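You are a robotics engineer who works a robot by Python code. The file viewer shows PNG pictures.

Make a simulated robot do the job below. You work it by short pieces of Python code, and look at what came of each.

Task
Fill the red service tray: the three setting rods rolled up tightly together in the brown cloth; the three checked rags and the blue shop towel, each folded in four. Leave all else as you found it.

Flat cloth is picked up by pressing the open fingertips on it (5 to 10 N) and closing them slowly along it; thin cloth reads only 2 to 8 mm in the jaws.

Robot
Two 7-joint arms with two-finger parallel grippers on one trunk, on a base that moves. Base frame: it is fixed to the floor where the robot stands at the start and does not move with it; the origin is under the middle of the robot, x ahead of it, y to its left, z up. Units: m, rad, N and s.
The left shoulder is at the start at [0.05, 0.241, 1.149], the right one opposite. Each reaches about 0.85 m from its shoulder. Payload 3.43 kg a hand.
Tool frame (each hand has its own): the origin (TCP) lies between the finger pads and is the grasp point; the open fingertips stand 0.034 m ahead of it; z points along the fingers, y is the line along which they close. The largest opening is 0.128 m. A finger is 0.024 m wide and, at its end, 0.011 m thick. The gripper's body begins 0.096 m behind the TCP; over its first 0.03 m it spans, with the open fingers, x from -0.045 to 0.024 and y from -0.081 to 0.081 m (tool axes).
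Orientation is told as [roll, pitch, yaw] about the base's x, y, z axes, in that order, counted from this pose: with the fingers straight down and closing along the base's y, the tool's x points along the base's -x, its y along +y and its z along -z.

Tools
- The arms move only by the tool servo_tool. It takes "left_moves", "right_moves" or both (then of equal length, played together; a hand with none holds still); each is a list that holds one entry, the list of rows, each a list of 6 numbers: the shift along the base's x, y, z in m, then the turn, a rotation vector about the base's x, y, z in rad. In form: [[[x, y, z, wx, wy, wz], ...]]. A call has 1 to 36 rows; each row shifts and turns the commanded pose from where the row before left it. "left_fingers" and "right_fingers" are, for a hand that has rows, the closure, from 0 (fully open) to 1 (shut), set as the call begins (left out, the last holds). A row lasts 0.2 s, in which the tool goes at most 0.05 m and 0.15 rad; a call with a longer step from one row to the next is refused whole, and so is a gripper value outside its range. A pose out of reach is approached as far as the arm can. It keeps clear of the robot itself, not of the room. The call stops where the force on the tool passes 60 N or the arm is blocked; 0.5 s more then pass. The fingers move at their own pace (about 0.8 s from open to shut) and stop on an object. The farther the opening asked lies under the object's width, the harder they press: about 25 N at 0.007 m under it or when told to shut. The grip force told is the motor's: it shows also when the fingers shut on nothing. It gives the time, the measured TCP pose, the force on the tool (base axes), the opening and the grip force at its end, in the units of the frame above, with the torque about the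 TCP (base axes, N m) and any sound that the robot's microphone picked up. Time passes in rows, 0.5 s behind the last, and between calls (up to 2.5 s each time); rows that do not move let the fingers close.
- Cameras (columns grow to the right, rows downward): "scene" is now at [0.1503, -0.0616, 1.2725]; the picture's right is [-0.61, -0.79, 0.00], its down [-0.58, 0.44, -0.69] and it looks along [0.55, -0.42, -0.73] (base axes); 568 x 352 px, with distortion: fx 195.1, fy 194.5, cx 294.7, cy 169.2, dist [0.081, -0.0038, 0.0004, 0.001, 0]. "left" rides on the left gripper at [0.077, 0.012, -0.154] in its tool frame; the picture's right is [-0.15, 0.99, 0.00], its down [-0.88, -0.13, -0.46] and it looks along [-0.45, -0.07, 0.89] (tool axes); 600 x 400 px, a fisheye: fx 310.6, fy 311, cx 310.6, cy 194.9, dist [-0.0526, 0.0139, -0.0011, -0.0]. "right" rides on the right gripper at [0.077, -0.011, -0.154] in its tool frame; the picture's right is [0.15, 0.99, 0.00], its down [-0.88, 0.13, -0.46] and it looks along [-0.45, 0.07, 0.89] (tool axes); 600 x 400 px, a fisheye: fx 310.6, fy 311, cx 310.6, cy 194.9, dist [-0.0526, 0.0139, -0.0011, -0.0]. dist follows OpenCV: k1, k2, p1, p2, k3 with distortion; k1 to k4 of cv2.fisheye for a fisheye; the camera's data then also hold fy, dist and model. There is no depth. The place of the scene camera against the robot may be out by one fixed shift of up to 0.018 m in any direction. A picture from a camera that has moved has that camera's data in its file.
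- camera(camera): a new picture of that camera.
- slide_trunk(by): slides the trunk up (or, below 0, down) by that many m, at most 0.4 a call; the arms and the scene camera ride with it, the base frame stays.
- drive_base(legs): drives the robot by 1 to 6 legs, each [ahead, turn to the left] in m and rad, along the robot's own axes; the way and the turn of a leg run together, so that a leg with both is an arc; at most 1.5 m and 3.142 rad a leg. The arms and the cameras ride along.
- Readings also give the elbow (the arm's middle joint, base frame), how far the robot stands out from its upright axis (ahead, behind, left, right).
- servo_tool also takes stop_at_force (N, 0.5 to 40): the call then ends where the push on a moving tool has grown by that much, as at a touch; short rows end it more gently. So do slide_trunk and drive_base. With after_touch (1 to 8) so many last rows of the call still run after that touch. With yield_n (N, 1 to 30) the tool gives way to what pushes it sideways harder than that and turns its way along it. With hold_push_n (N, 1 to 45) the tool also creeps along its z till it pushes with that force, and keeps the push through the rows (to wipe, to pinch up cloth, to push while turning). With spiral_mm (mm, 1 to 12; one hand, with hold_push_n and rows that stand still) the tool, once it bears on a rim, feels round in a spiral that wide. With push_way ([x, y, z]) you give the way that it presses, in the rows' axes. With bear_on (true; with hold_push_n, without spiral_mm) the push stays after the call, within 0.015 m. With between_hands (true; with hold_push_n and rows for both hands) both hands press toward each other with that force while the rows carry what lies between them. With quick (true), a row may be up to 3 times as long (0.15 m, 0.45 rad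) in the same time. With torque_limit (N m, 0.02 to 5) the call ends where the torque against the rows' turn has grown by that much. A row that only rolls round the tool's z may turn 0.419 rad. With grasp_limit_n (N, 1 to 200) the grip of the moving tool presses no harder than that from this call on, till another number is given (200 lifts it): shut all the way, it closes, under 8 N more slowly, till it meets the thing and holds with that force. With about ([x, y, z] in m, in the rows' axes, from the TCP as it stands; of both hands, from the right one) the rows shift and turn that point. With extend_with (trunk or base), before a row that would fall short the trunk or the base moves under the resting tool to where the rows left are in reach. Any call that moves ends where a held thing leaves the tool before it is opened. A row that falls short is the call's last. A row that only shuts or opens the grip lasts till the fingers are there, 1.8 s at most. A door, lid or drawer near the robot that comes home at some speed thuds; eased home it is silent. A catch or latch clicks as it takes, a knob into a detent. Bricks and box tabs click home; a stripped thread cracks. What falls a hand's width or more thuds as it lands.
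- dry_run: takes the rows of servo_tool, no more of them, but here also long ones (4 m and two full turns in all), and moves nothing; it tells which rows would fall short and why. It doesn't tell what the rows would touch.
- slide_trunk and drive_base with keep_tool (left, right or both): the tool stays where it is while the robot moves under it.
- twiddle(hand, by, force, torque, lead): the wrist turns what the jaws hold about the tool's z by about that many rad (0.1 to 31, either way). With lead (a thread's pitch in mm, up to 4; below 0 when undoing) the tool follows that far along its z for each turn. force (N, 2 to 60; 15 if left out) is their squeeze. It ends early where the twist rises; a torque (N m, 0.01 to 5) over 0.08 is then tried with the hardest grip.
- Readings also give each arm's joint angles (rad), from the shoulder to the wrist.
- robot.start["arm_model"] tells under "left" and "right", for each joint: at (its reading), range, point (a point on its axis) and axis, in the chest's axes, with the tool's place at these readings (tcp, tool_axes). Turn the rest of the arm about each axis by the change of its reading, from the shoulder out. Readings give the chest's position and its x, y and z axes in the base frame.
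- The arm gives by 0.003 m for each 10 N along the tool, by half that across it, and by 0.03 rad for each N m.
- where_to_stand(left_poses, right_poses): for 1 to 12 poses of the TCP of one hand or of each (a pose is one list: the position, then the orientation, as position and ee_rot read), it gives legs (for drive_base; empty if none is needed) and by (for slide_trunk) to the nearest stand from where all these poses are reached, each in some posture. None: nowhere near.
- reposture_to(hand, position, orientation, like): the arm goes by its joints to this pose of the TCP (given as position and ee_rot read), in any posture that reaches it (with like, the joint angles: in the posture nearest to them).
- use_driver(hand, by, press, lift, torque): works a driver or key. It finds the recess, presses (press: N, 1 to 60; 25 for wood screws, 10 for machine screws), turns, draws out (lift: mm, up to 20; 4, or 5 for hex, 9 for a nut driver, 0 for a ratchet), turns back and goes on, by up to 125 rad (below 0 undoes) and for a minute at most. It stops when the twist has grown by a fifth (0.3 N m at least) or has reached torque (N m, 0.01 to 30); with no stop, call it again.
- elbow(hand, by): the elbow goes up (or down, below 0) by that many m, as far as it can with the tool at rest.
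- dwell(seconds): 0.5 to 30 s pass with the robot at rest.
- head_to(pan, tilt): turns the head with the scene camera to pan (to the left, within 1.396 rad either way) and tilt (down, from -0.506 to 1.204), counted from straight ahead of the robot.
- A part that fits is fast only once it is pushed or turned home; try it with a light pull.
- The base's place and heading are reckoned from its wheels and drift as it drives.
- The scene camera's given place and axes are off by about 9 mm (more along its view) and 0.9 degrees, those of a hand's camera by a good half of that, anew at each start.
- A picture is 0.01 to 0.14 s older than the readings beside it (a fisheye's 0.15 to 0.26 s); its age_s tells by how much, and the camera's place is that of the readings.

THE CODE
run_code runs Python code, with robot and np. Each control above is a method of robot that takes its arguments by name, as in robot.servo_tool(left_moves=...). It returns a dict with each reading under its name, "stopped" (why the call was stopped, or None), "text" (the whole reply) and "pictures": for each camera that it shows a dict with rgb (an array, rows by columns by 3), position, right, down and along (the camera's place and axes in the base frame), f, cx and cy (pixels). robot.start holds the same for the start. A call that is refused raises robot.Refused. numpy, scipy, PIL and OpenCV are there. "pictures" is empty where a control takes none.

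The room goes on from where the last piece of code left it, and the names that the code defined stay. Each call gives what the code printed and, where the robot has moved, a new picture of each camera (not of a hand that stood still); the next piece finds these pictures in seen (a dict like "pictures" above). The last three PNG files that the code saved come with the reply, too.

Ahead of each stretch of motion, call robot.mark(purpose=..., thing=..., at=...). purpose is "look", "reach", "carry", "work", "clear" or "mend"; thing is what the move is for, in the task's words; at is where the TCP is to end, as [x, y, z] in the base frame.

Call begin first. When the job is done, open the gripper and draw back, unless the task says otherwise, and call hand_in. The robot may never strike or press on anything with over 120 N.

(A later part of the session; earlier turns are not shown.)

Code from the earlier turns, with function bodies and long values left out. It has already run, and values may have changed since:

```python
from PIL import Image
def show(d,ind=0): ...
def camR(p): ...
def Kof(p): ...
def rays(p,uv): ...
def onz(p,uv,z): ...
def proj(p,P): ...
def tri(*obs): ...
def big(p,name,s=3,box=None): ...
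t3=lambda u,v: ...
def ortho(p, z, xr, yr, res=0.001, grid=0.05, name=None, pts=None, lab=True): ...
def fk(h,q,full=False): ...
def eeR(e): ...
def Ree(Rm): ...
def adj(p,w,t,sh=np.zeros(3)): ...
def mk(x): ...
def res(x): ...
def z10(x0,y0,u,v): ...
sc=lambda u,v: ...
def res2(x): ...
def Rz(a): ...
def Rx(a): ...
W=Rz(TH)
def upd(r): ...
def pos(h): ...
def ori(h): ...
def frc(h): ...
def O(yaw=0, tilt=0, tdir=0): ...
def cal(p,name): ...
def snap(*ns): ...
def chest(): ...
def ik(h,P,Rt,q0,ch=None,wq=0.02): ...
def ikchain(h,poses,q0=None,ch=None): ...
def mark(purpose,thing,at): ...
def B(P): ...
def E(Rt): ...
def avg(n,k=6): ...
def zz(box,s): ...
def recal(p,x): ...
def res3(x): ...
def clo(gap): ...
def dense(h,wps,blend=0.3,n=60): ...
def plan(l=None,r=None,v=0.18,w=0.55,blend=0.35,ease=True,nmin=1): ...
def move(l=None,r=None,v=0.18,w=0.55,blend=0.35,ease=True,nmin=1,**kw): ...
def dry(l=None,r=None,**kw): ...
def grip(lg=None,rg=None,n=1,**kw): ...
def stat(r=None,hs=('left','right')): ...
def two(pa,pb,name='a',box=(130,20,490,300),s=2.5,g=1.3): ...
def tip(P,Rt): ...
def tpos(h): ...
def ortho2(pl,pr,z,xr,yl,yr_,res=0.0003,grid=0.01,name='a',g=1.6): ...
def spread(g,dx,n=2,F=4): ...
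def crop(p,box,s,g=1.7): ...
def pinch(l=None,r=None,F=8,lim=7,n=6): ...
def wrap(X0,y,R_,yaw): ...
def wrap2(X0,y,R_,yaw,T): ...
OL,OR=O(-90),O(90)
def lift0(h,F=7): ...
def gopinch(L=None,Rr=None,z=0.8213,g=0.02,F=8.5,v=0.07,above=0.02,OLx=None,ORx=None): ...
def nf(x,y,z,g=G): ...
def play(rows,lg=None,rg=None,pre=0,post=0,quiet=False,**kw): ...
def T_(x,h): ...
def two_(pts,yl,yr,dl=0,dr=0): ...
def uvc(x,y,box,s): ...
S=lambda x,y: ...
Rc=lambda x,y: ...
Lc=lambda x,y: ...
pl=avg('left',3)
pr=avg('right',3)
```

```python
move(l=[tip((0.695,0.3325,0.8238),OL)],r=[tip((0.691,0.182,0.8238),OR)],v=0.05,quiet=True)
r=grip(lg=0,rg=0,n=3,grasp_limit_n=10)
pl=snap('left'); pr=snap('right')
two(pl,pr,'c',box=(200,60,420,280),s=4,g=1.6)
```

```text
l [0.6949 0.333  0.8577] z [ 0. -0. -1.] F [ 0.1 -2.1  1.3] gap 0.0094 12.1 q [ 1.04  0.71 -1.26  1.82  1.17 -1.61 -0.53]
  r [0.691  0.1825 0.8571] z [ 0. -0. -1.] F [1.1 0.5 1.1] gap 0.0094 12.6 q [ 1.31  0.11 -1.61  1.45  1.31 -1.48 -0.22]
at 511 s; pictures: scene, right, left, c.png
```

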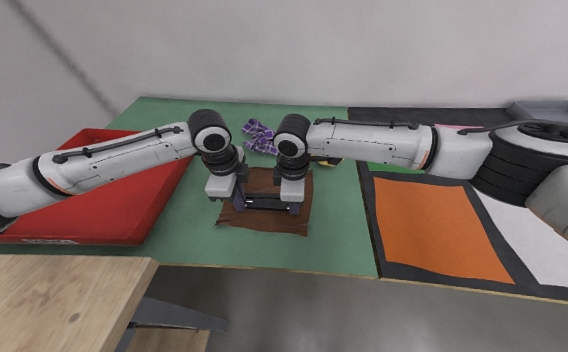

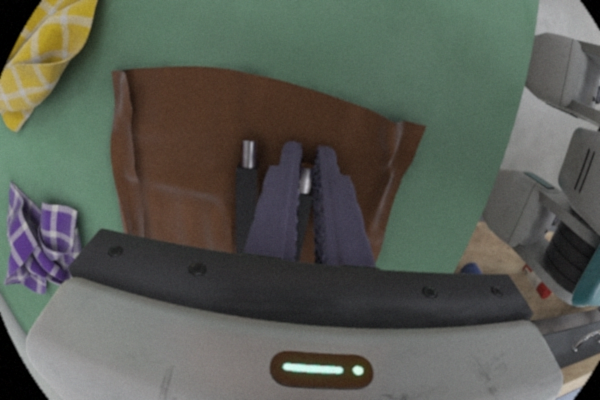

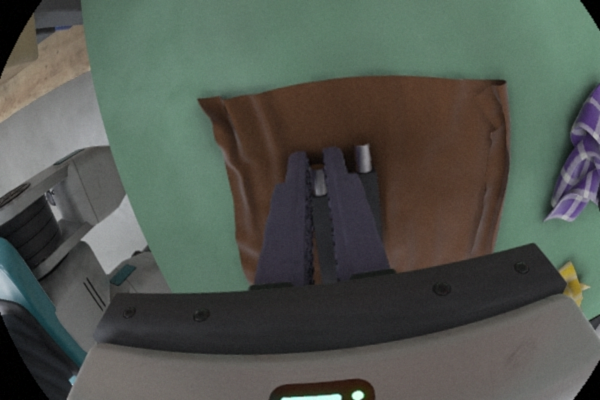

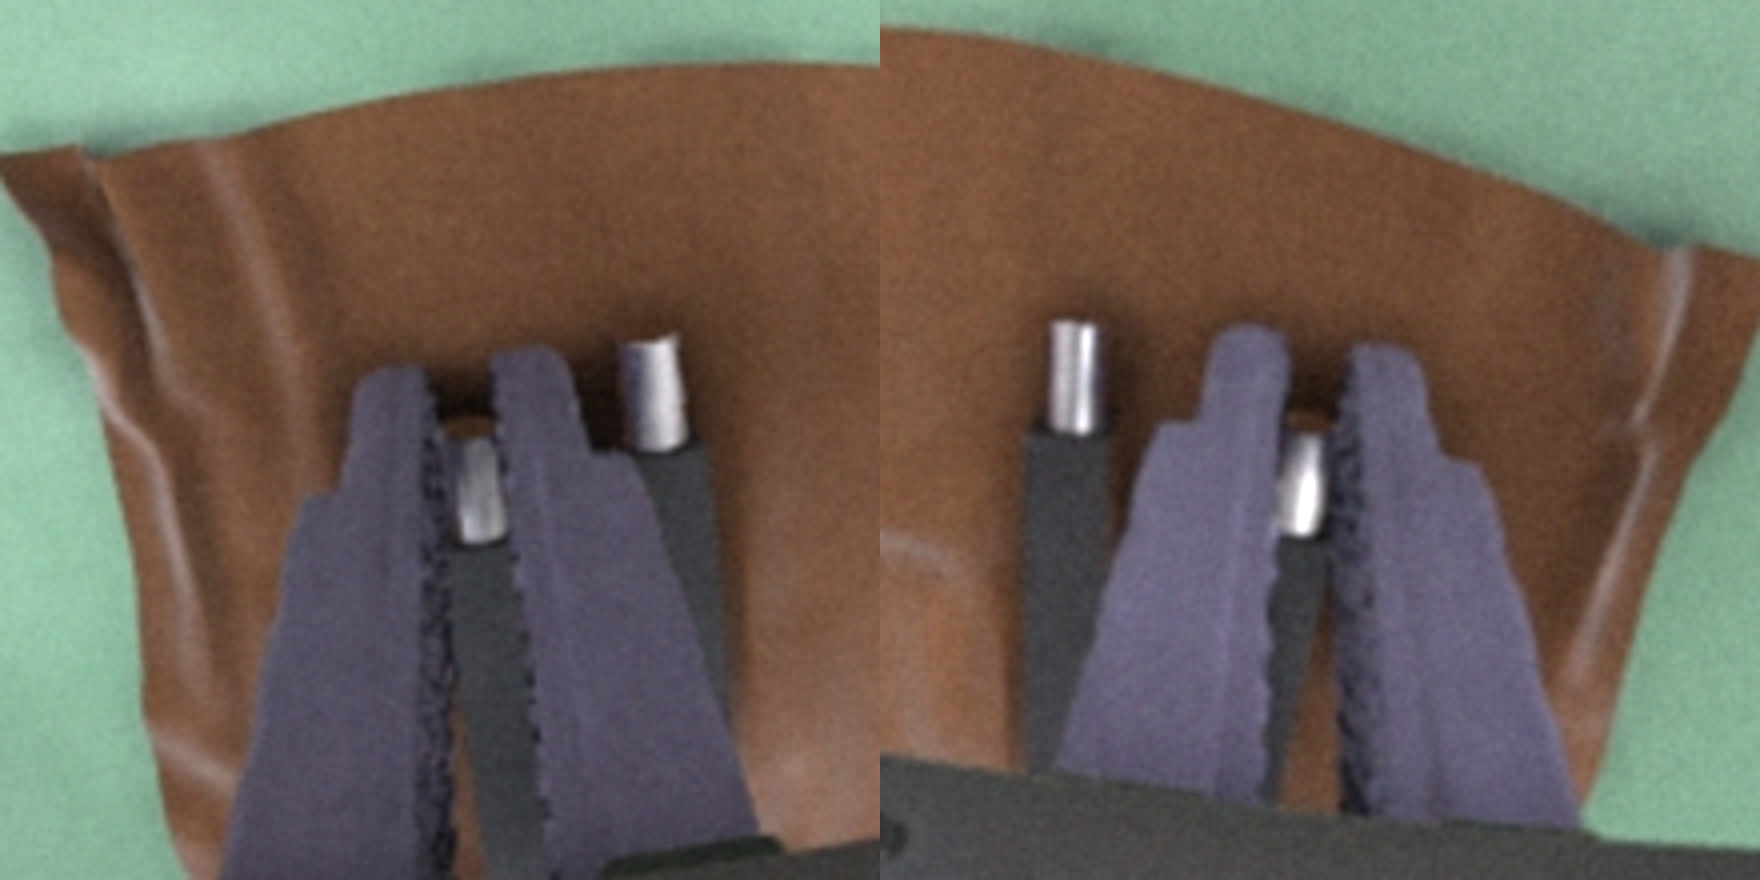

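```python
La,Ra=O(-88),O(92)
move(l=[tip((0.6968,0.3325,0.8242),La),tip((0.695,0.3325,0.826),La),tip((0.696,0.3325,0.844),La),tip((0.7238,0.3325,0.844),La),tip((0.7238,0.3325,0.8382),La)],
     r=[tip((0.7003,0.182,0.8242),Ra),tip((0.6985,0.182,0.826),Ra),tip((0.6995,0.182,0.844),Ra),tip((0.7275,0.182,0.844),Ra),tip((0.7275,0.182,0.8382),Ra)],v=0.035,blend=0.15,post=1)
pl=avg('left',2); pr=avg('right',2)
two(pl,pr,'c',box=(200,60,420,280),s=4,g=1.6)
```

```text
l [0.7242 0.3327 0.8722] z [-0. -0. -1.] F [-0.  -1.   0.9] gap 0.0094 11.6 q [ 1.08  0.66 -1.24  1.7   1.2  -1.64 -0.57]
  r [0.7273 0.182  0.8727] z [ 0.  0. -1.] F [-0.6  0.2  1.3] gap 0.0094 12.6 q [ 1.35  0.08 -1.59  1.31  1.36 -1.48 -0.38]
at 514 s; pictures: scene, right, left, c.png
```

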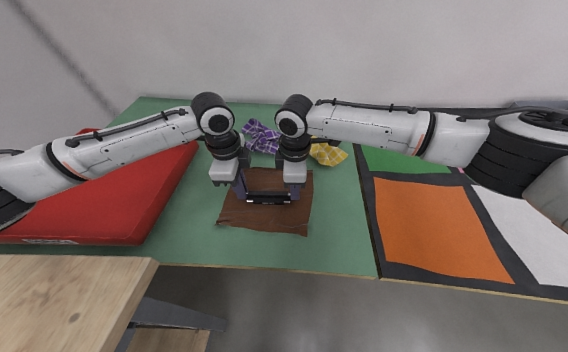

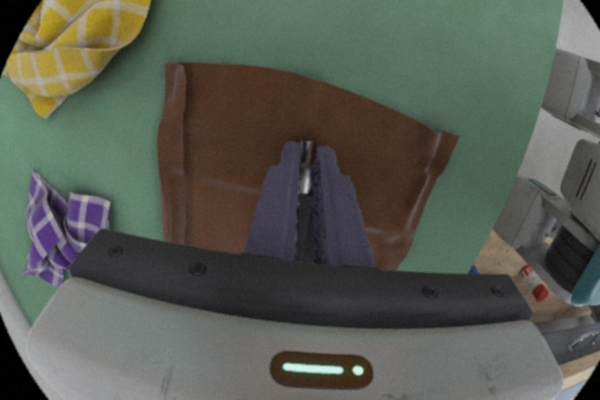

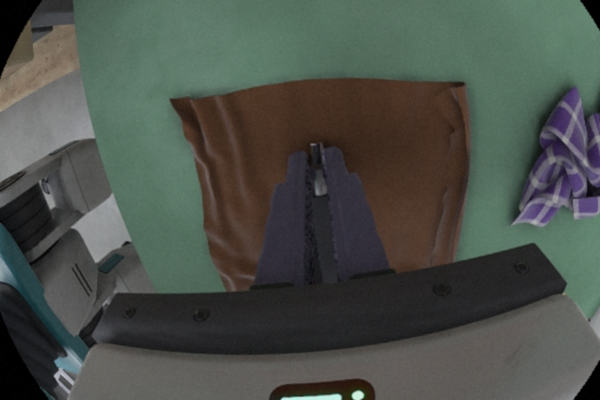

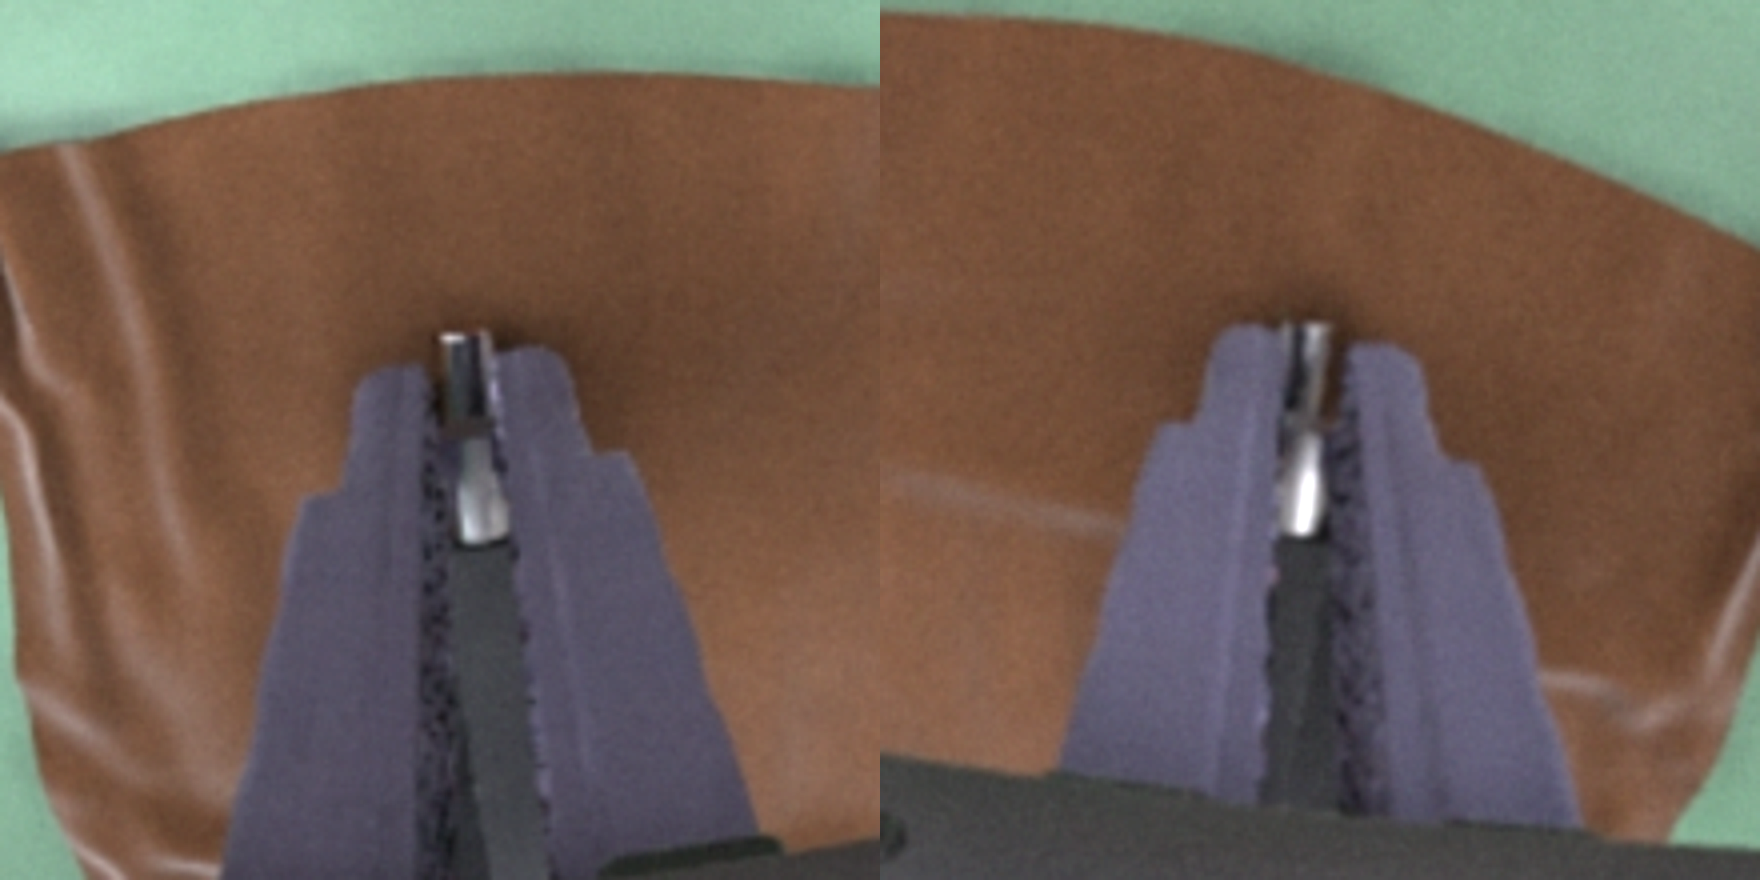

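```python
grip(lg=0.018,rg=0.018,n=2,quiet=True)
mark('reach','brown cloth',(0.648,0.325,0.856))
move(l=[tip((0.7238,0.334,0.866),La),tip((0.66,0.327,0.866),OL),tip((0.649,0.325,0.842),OL)],r=[tip((0.7275,0.181,0.866),Ra),tip((0.655,0.188,0.866),OR),tip((0.641,0.19,0.842),OR)],v=0.12,blend=0.3,quiet=True)
pl=avg('left',2); pr=avg('right',2)
ortho2(pl,pr,0.826,(0.61,0.75),(0.28,0.39),(0.13,0.24),0.0002,0.01,'a')
```

```text
at 517 s; pictures: scene, right, left, a.png
```

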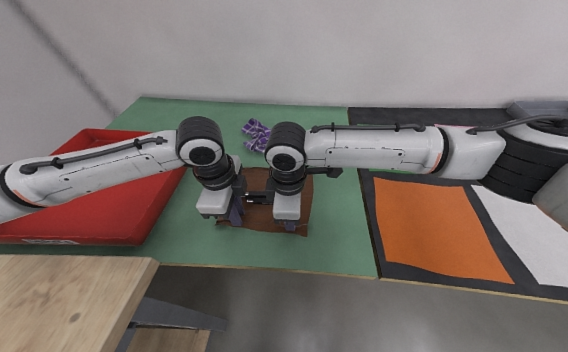

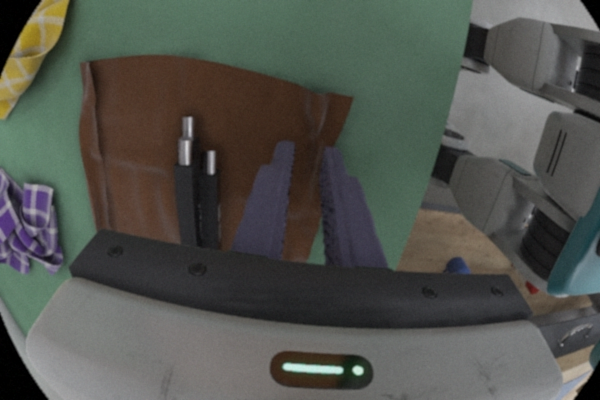

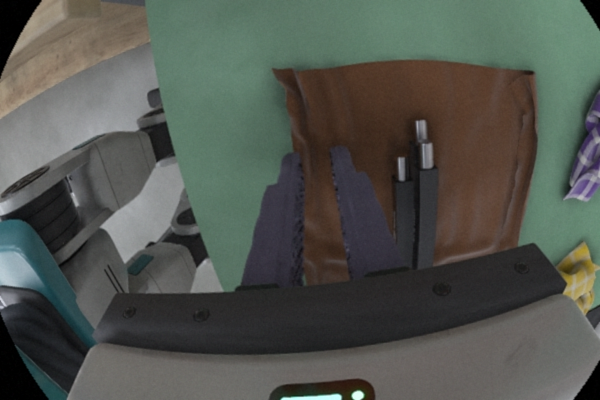

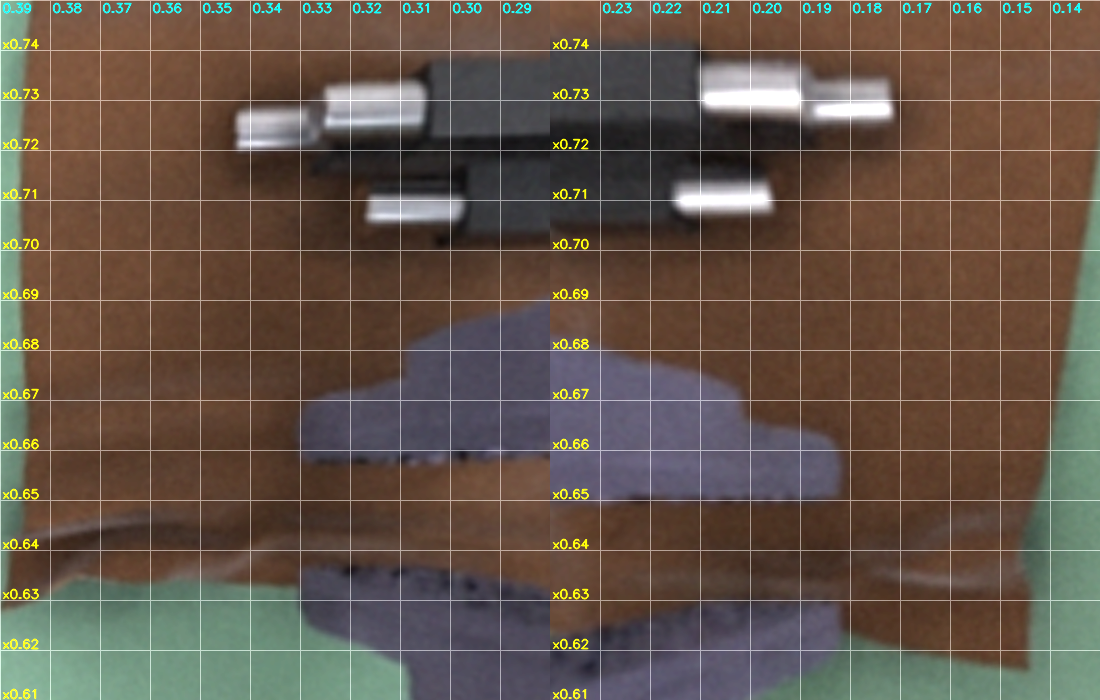

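```python
move(l=[tip((0.646,0.325,0.8228),OL)],r=[tip((0.638,0.19,0.8228),OR)],v=0.05,quiet=True)
play({h:np.zeros((4,6)) for h in('left','right')},hold_push_n=8,quiet=True)
rows=np.zeros((6,6)); 
for i in (1,2,3): rows[i,:3]=W@np.array([0.0017,0,0])
play({h:rows for h in('left','right')},lg=0,rg=0,grasp_limit_n=7,hold_push_n=8)
pl=avg('left',2); pr=avg('right',2)
ortho2(pl,pr,0.829,(0.61,0.75),(0.28,0.39),(0.13,0.24),0.0002,0.01,'a')
```

```text
l [0.6508 0.3245 0.8553] z [-0. -0. -1.] F [-3.2 -4.2  7.5] gap 0.0021 7.7 q [ 1.    0.75 -1.28  1.98  1.15 -1.62 -0.42]
  r [0.6424 0.1909 0.8551] z [-0.  0. -1.] F [-2.2 -0.   7. ] gap 0.0018 14.1 q [ 1.29  0.12 -1.64  1.61  1.29 -1.48 -0.07]
at 522 s; pictures: scene, right, left, a.png
```

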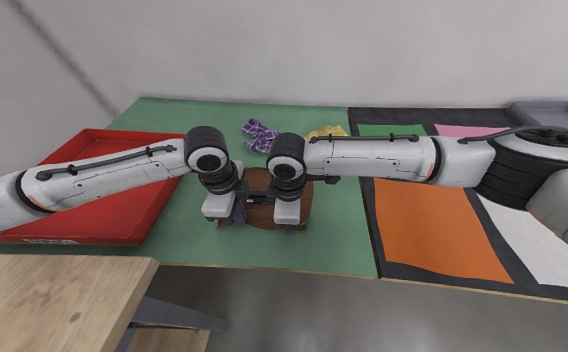

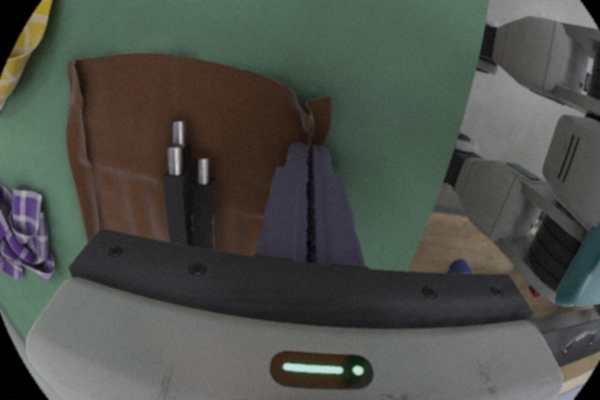

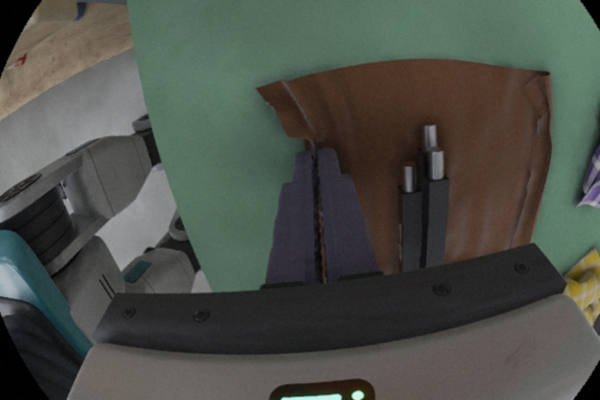

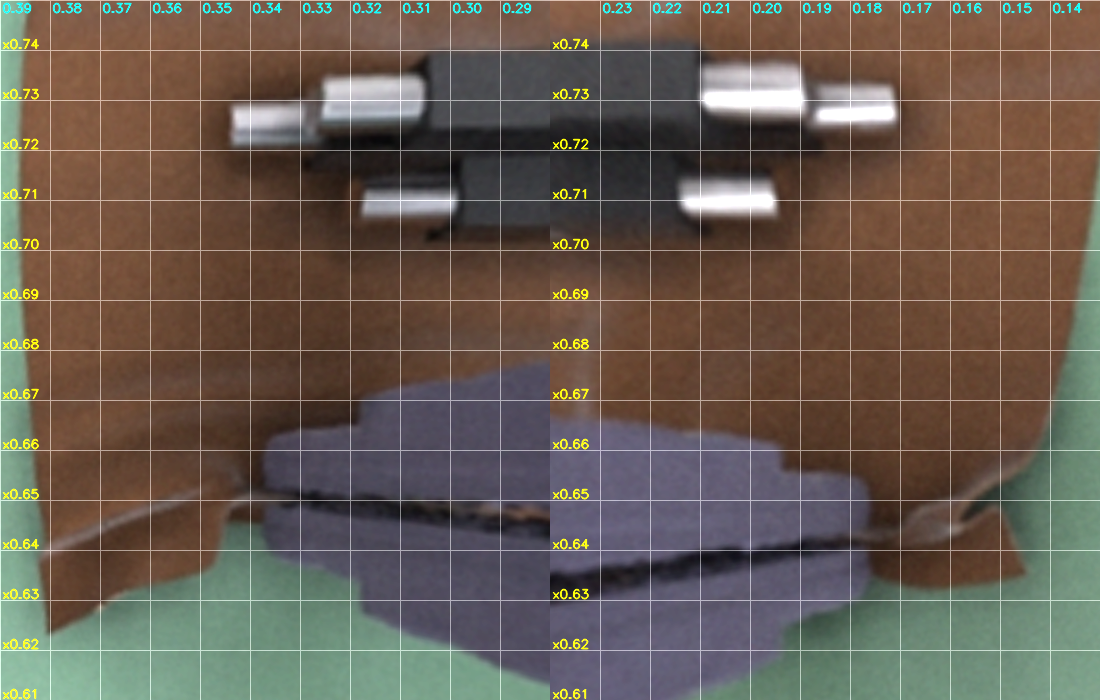

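```python
mark('work','brown cloth',(0.755,0.325,0.885))
Lp=[(0.661,0.847,0),(0.679,0.8645,5),(0.703,0.872,12),(0.728,0.864,20),(0.741,0.852,25)]
Rp=[(0.654,0.850,0),(0.675,0.871,5),(0.703,0.879,12),(0.733,0.868,20),(0.748,0.850,25)]
l=[tip((x,0.326,z),O(-90,t,180)) for x,z,t in Lp]; r=[tip((x,0.189,z),O(90,t,180)) for x,z,t in Rp]
dry(l,r)
move(l=l,r=r,v=0.06,blend=0.45,lg=0,rg=0,grasp_limit_n=10,post=1)
pl=avg('left',2); pr=avg('right',2); ps=avg('scene',4)
two(pl,pr,'c',box=(150,20,470,280),s=2.8,g=1.6)
Image.fromarray(crop(ps,(205,155,335,245),9,2.0)).save('b.png')
```

```text
DRY right hand would fall short: row 4 (row 4: the arm would meet the robot's body; short by 0.016 m and 0.052 rad; no clear posture reaches the last pose from here; it does with the base 0.1 m ahead and 0.0 to the left; it does with the tool turned by [-0.524, -0.07, 0.0] rad about the base axes; with extend_with the robot looks for a place from which the rows are in reach)
  | right hand out of reach, approached as far as the arm can: row 14 (row 14: the arm is stretched; short by 0.009 m and 0.035 rad)
  l [0.7502 0.3265 0.8866] z [-0.39  0.01 -0.92] F [-0.5  0.3  1.4] gap 0.0021 10.0 q [ 1.25  0.37 -1.32  1.04  1.49 -1.86 -0.9 ]
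  r [0.7502 0.1888 0.8925] z [-0.36  0.   -0.93] F [-0.9 -0.6 -0.3] gap 0.0018 13.6 q [ 1.37 -0.27 -1.48  0.43  1.6  -1.74 -0.87]
at 525 s; pictures: scene, right, left, c.png, b.png
```

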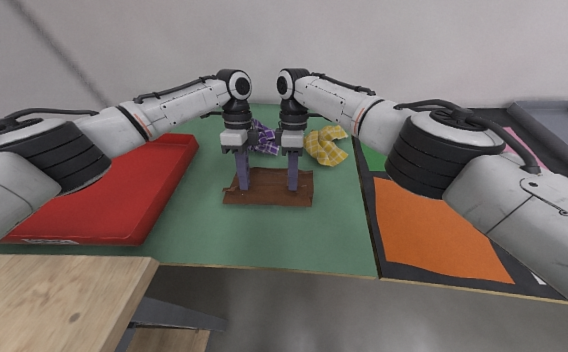

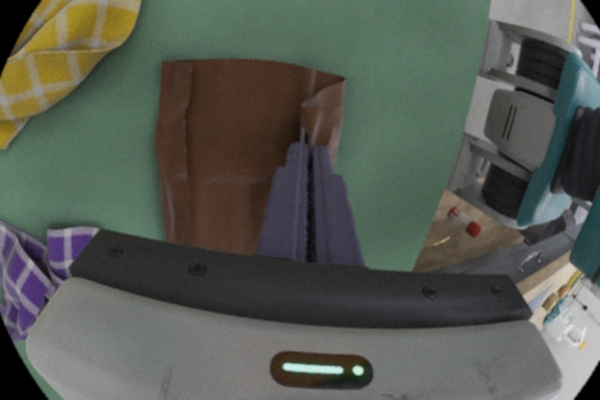

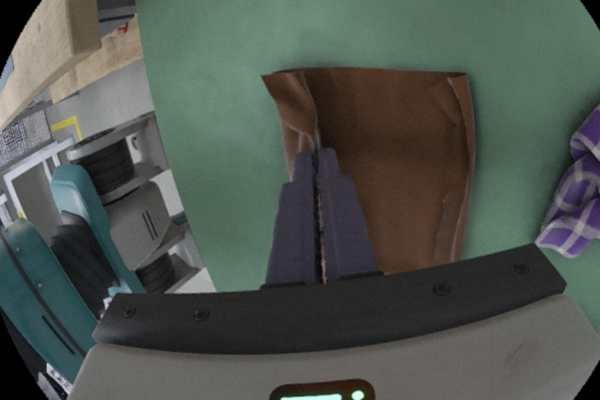

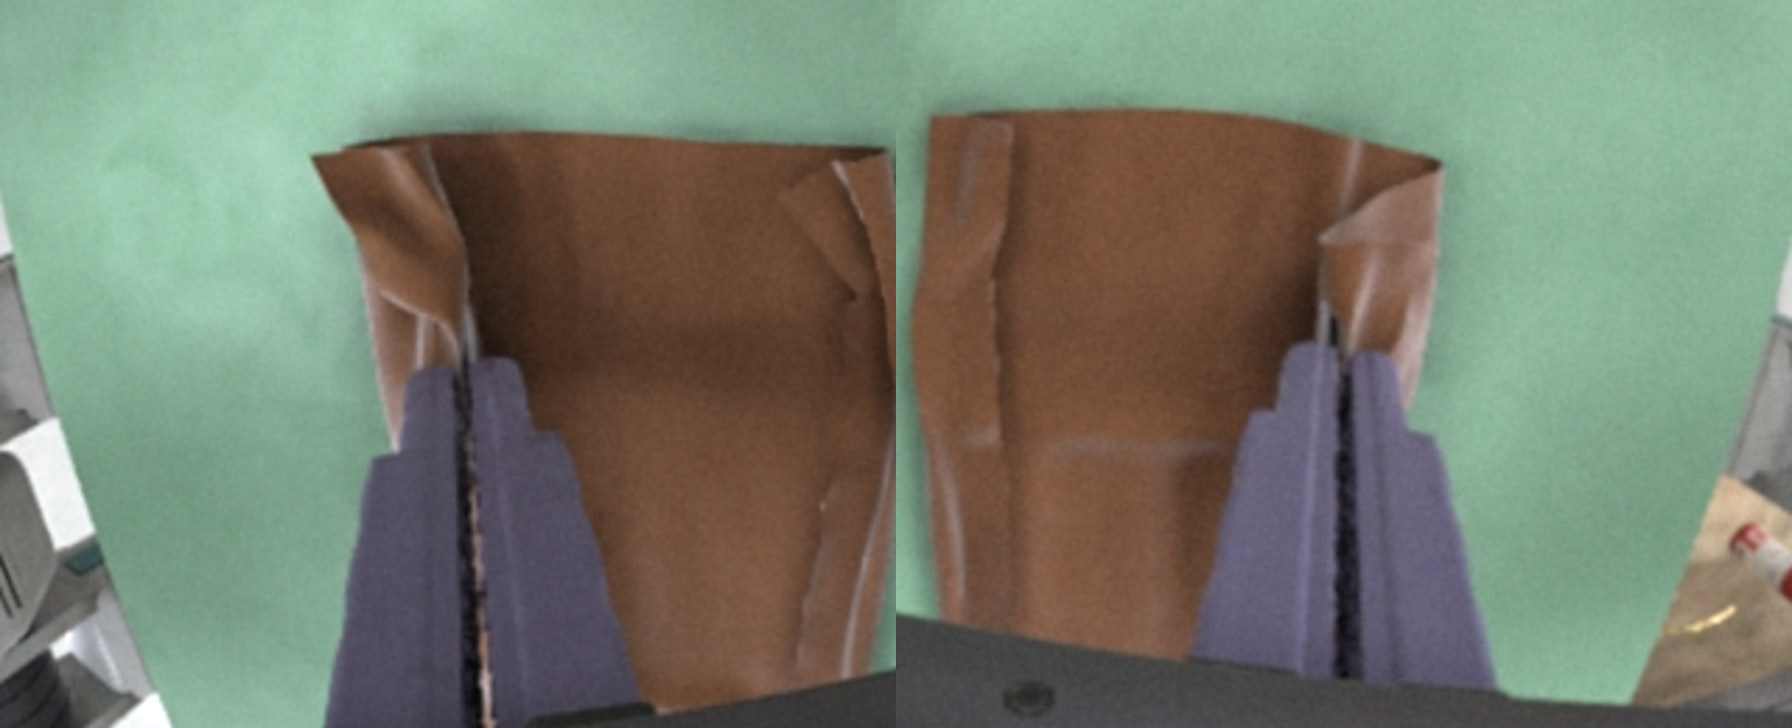

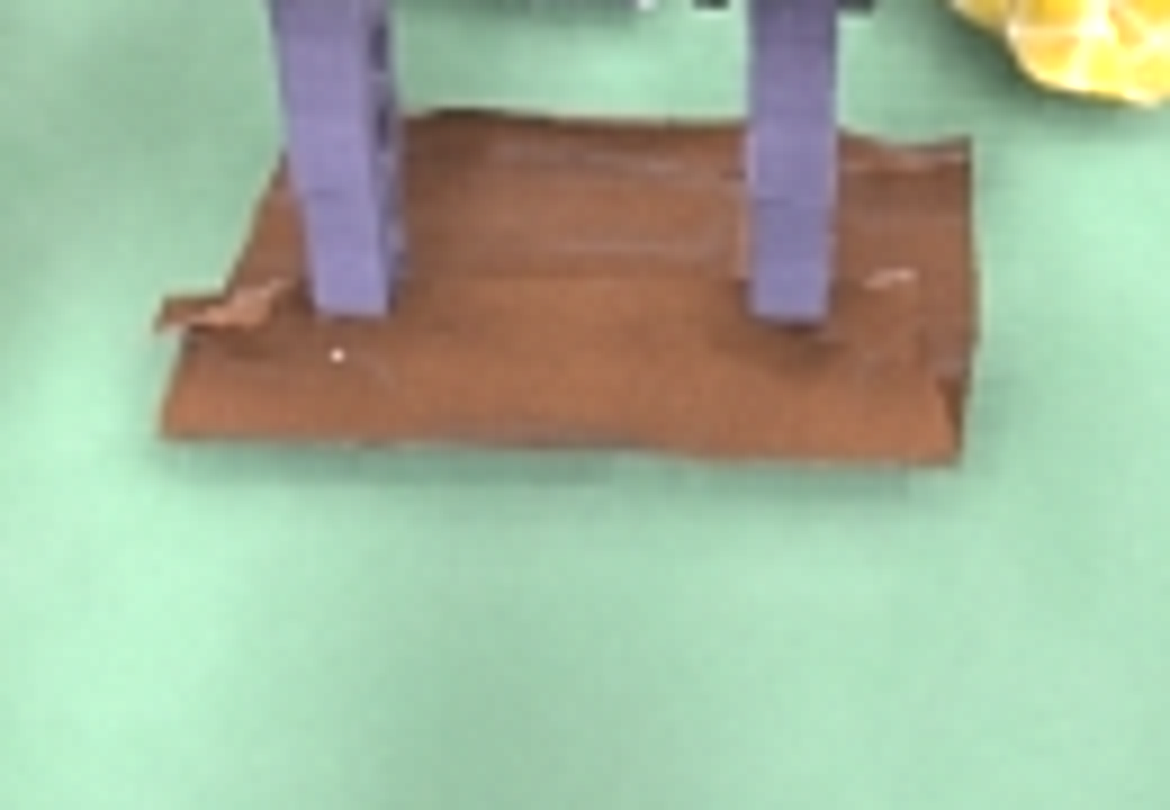

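```python
l=[tip((0.7425,0.326,0.854),O(-90,14,180)),tip((0.745,0.326,0.848),O(-90,5,180))]
r=[tip((0.744,0.189,0.855),O(90,12,180)),tip((0.7485,0.189,0.845),O(90,4,180))]
move(l=l,r=r,v=0.04,w=0.4,blend=0.4)
grip(lg=0.012,rg=0.012,n=3,quiet=True)
move(l=[tip((0.752,0.326,0.856),O(-90,3,180)),tip((0.79,0.33,0.885),OL),tip((0.815,0.33,0.875),OL)],r=[tip((0.756,0.189,0.853),O(90,2,180)),tip((0.79,0.185,0.885),O(90,4,0)),tip((0.815,0.185,0.875),O(90,6,0))],v=0.1,blend=0.35,post=2)
pl=avg('left',3); pr=avg('right',3); ps=avg('scene',4)
two(pl,pr,'c',box=(100,0,520,290),s=2.2,g=1.6)
Image.fromarray(crop(ps,(205,155,335,245),9,2.0)).save('b.png')
```

```text
l [0.7483 0.3255 0.8827] z [-0.09 -0.   -1.  ] F [ 1.  -1.1  1.9] gap 0.0021 10.0 q [ 1.2   0.57 -1.31  1.49  1.32 -1.66 -0.68]
  r [0.751  0.1881 0.8789] z [-0.08  0.   -1.  ] F [-1.1  1.1  1.1] gap 0.0018 13.4 q [ 1.37 -0.01 -1.57  1.06  1.46 -1.51 -0.5 ]
  l [0.8149 0.3304 0.909 ] z [ 0.  0. -1.] F [ 1.2  1.6 -0.6] gap 0.0122 0.0 q [ 1.28  0.48 -1.28  1.28  1.28 -1.63 -0.82]
  r [0.8114 0.185  0.9085] z [ 0.1  0.  -1. ] F [-1.4  0.5 -1.1] gap 0.012 0.1 q [ 1.43 -0.03 -1.56  0.98  1.36 -1.45 -0.55]
at 530 s; pictures: scene, right, left, c.png, b.png
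```

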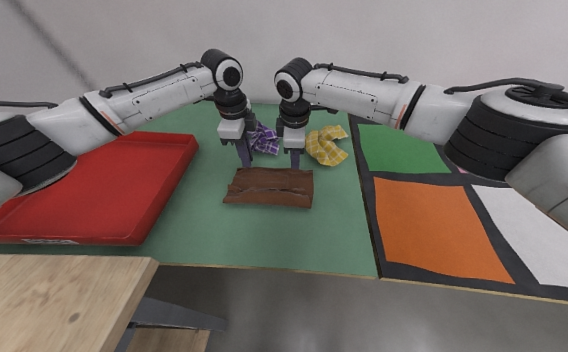

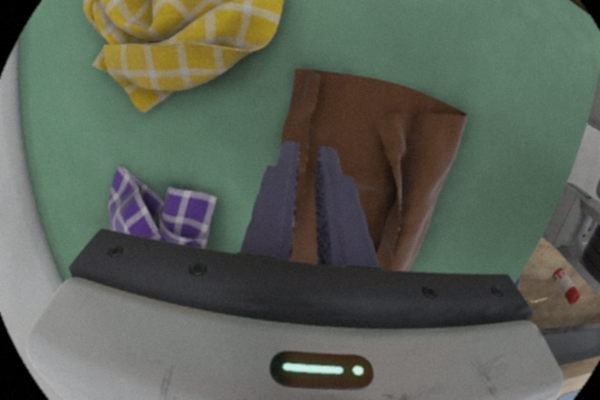

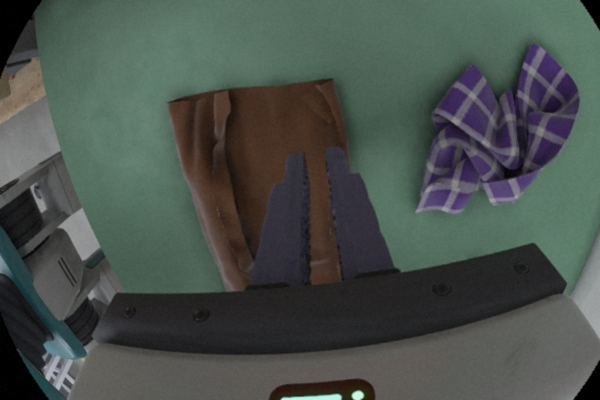

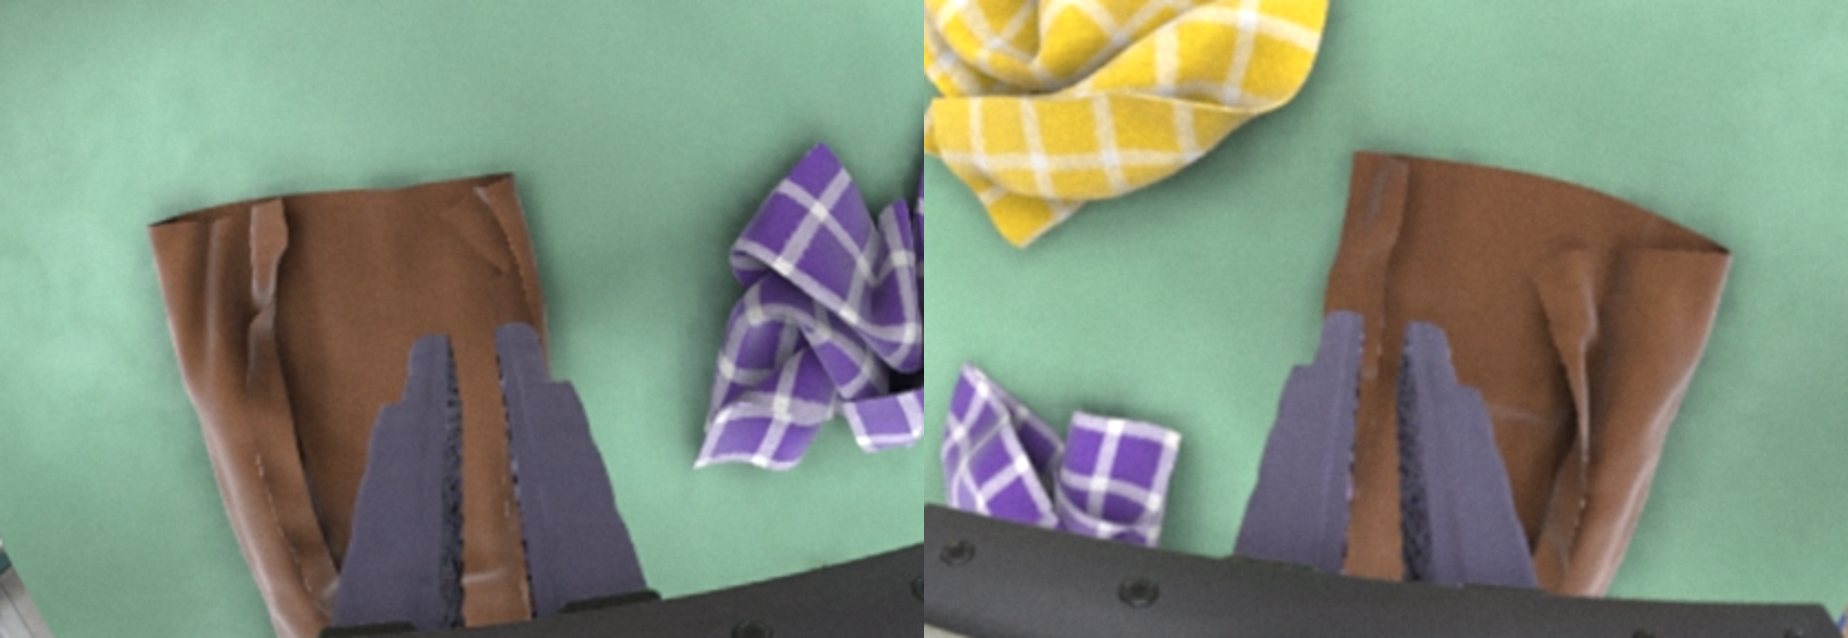

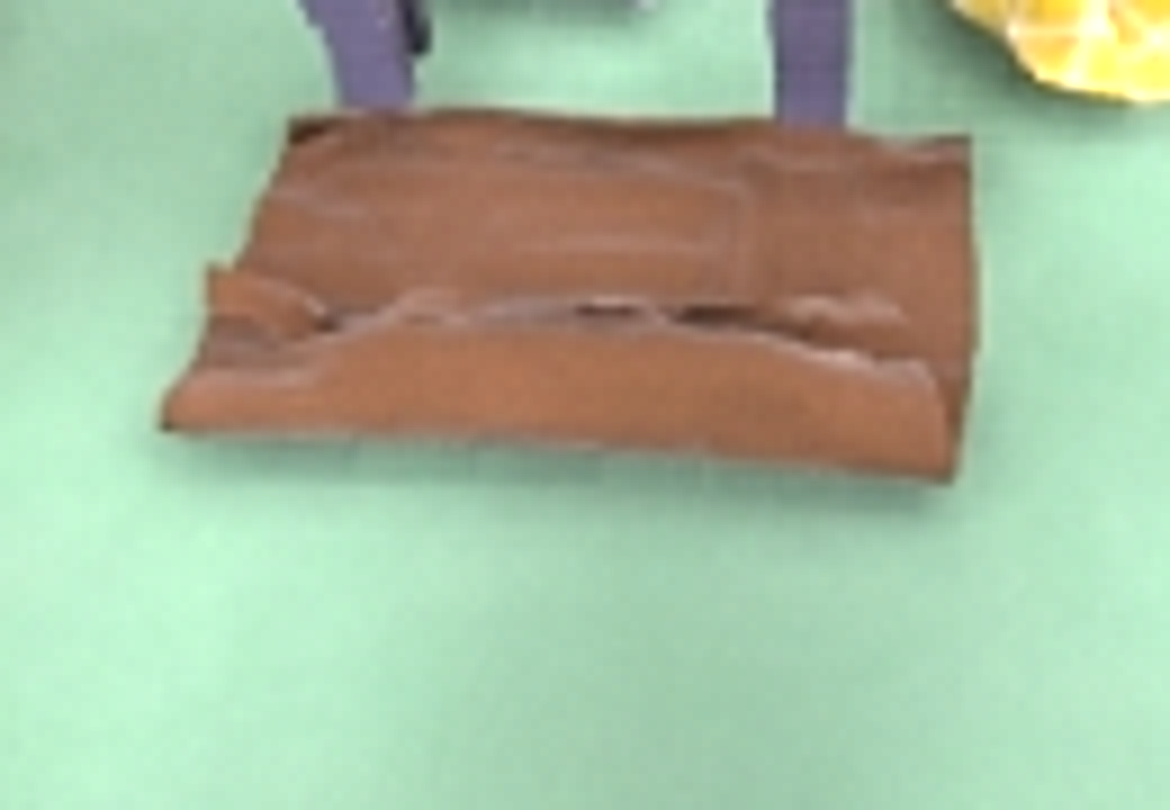

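```python
ortho2(pl,pr,0.824,(0.67,0.87),(0.27,0.40),(0.11,0.24),0.00025,0.01,'a')
dry([tip((0.83,0.325,0.8228),OL)],[tip((0.828,0.192,0.8228),OR)])
dry([tip((0.83,0.325,0.8228),OL)],[tip((0.828,0.192,0.8228),O(90,5,90))])
```

```text
DRY every row is in reach
DRY every row is in reach
at 530 s; pictures: scene, a.png
```

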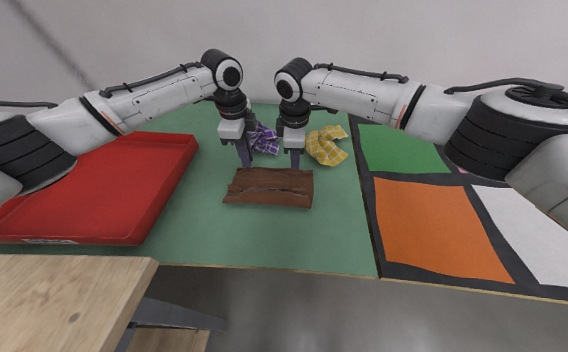

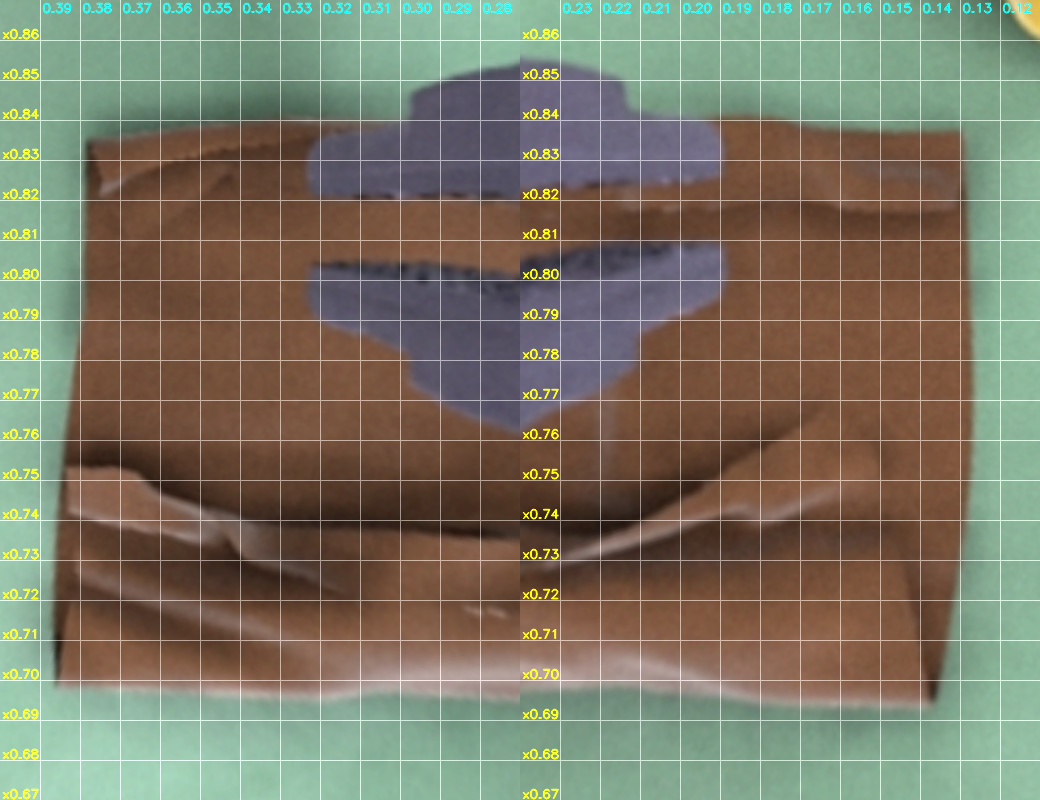

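```python
pl=avg('left',10); pr=avg('right',10)
Image.fromarray(crop(pl,(280,65,370,200),8,2.0)).save('a.png')
Image.fromarray(crop(pr,(265,55,355,190),8,2.0)).save('b.png')
```

```text
at 530 s; pictures: a.png, b.png
```

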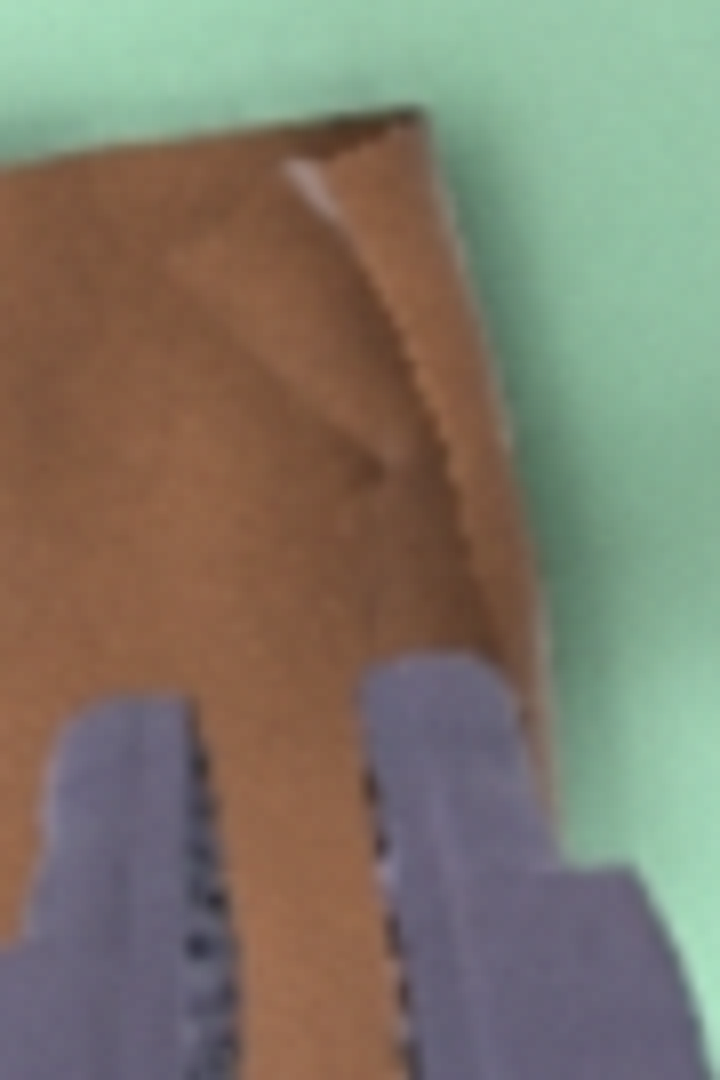

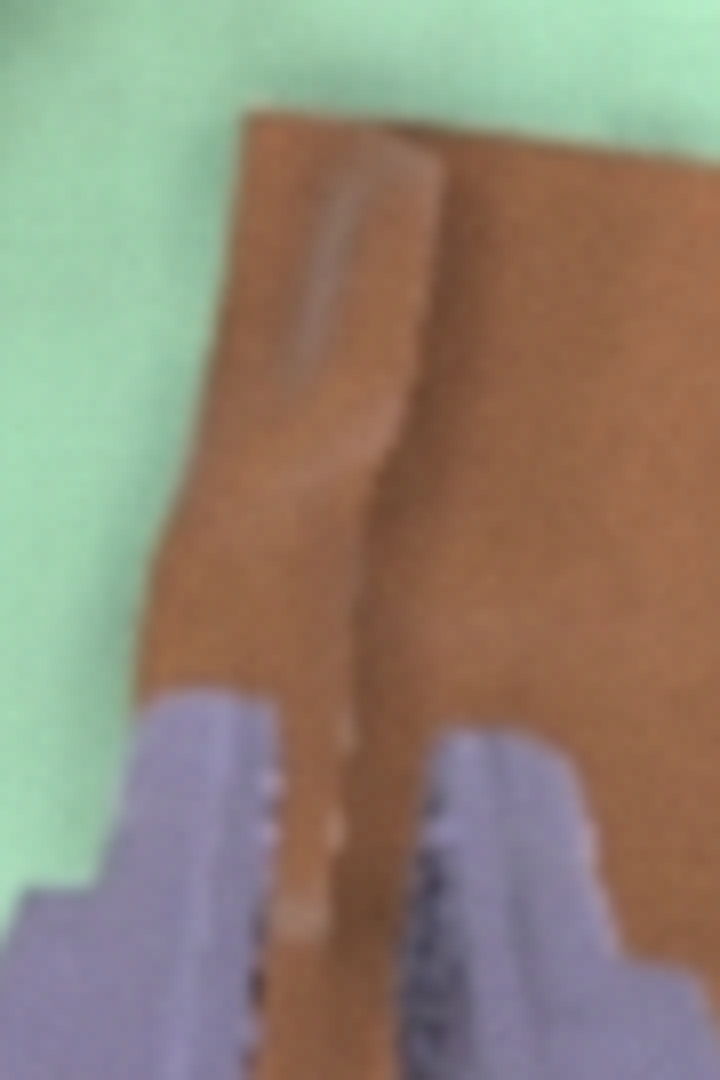

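```python
mark('mend','brown cloth',(0.742,0.366,0.858))
move(l=[tip((0.75,0.362,0.872),OL),tip((0.742,0.366,0.855),OL),tip((0.742,0.366,0.8238),OL)],r=[tip((0.76,0.16,0.872),OR),tip((0.752,0.157,0.855),OR),tip((0.752,0.157,0.8238),OR)],v=0.09,blend=0.3,lg=0.034,rg=0.034,quiet=True)
grip(lg=0.003,rg=0.003,n=4,grasp_limit_n=7)
pl=snap('left'); pr=snap('right')
two(pl,pr,'c',box=(150,20,470,280),s=2.8,g=1.6)
```

```text
l [0.742  0.3662 0.8581] z [-0. -0. -1.] F [ 0.6 -0.8  1.1] gap 0.003 0.6 q [ 1.13  0.72 -1.32  1.62  1.25 -1.54 -0.7 ]
  r [0.7521 0.1571 0.8579] z [ 0.  0. -1.] F [-0.6  0.8  1.6] gap 0.0025 0.9 q [ 1.34  0.11 -1.6   1.23  1.37 -1.44 -0.44]
at 535 s; pictures: scene, right, left, c.png
```

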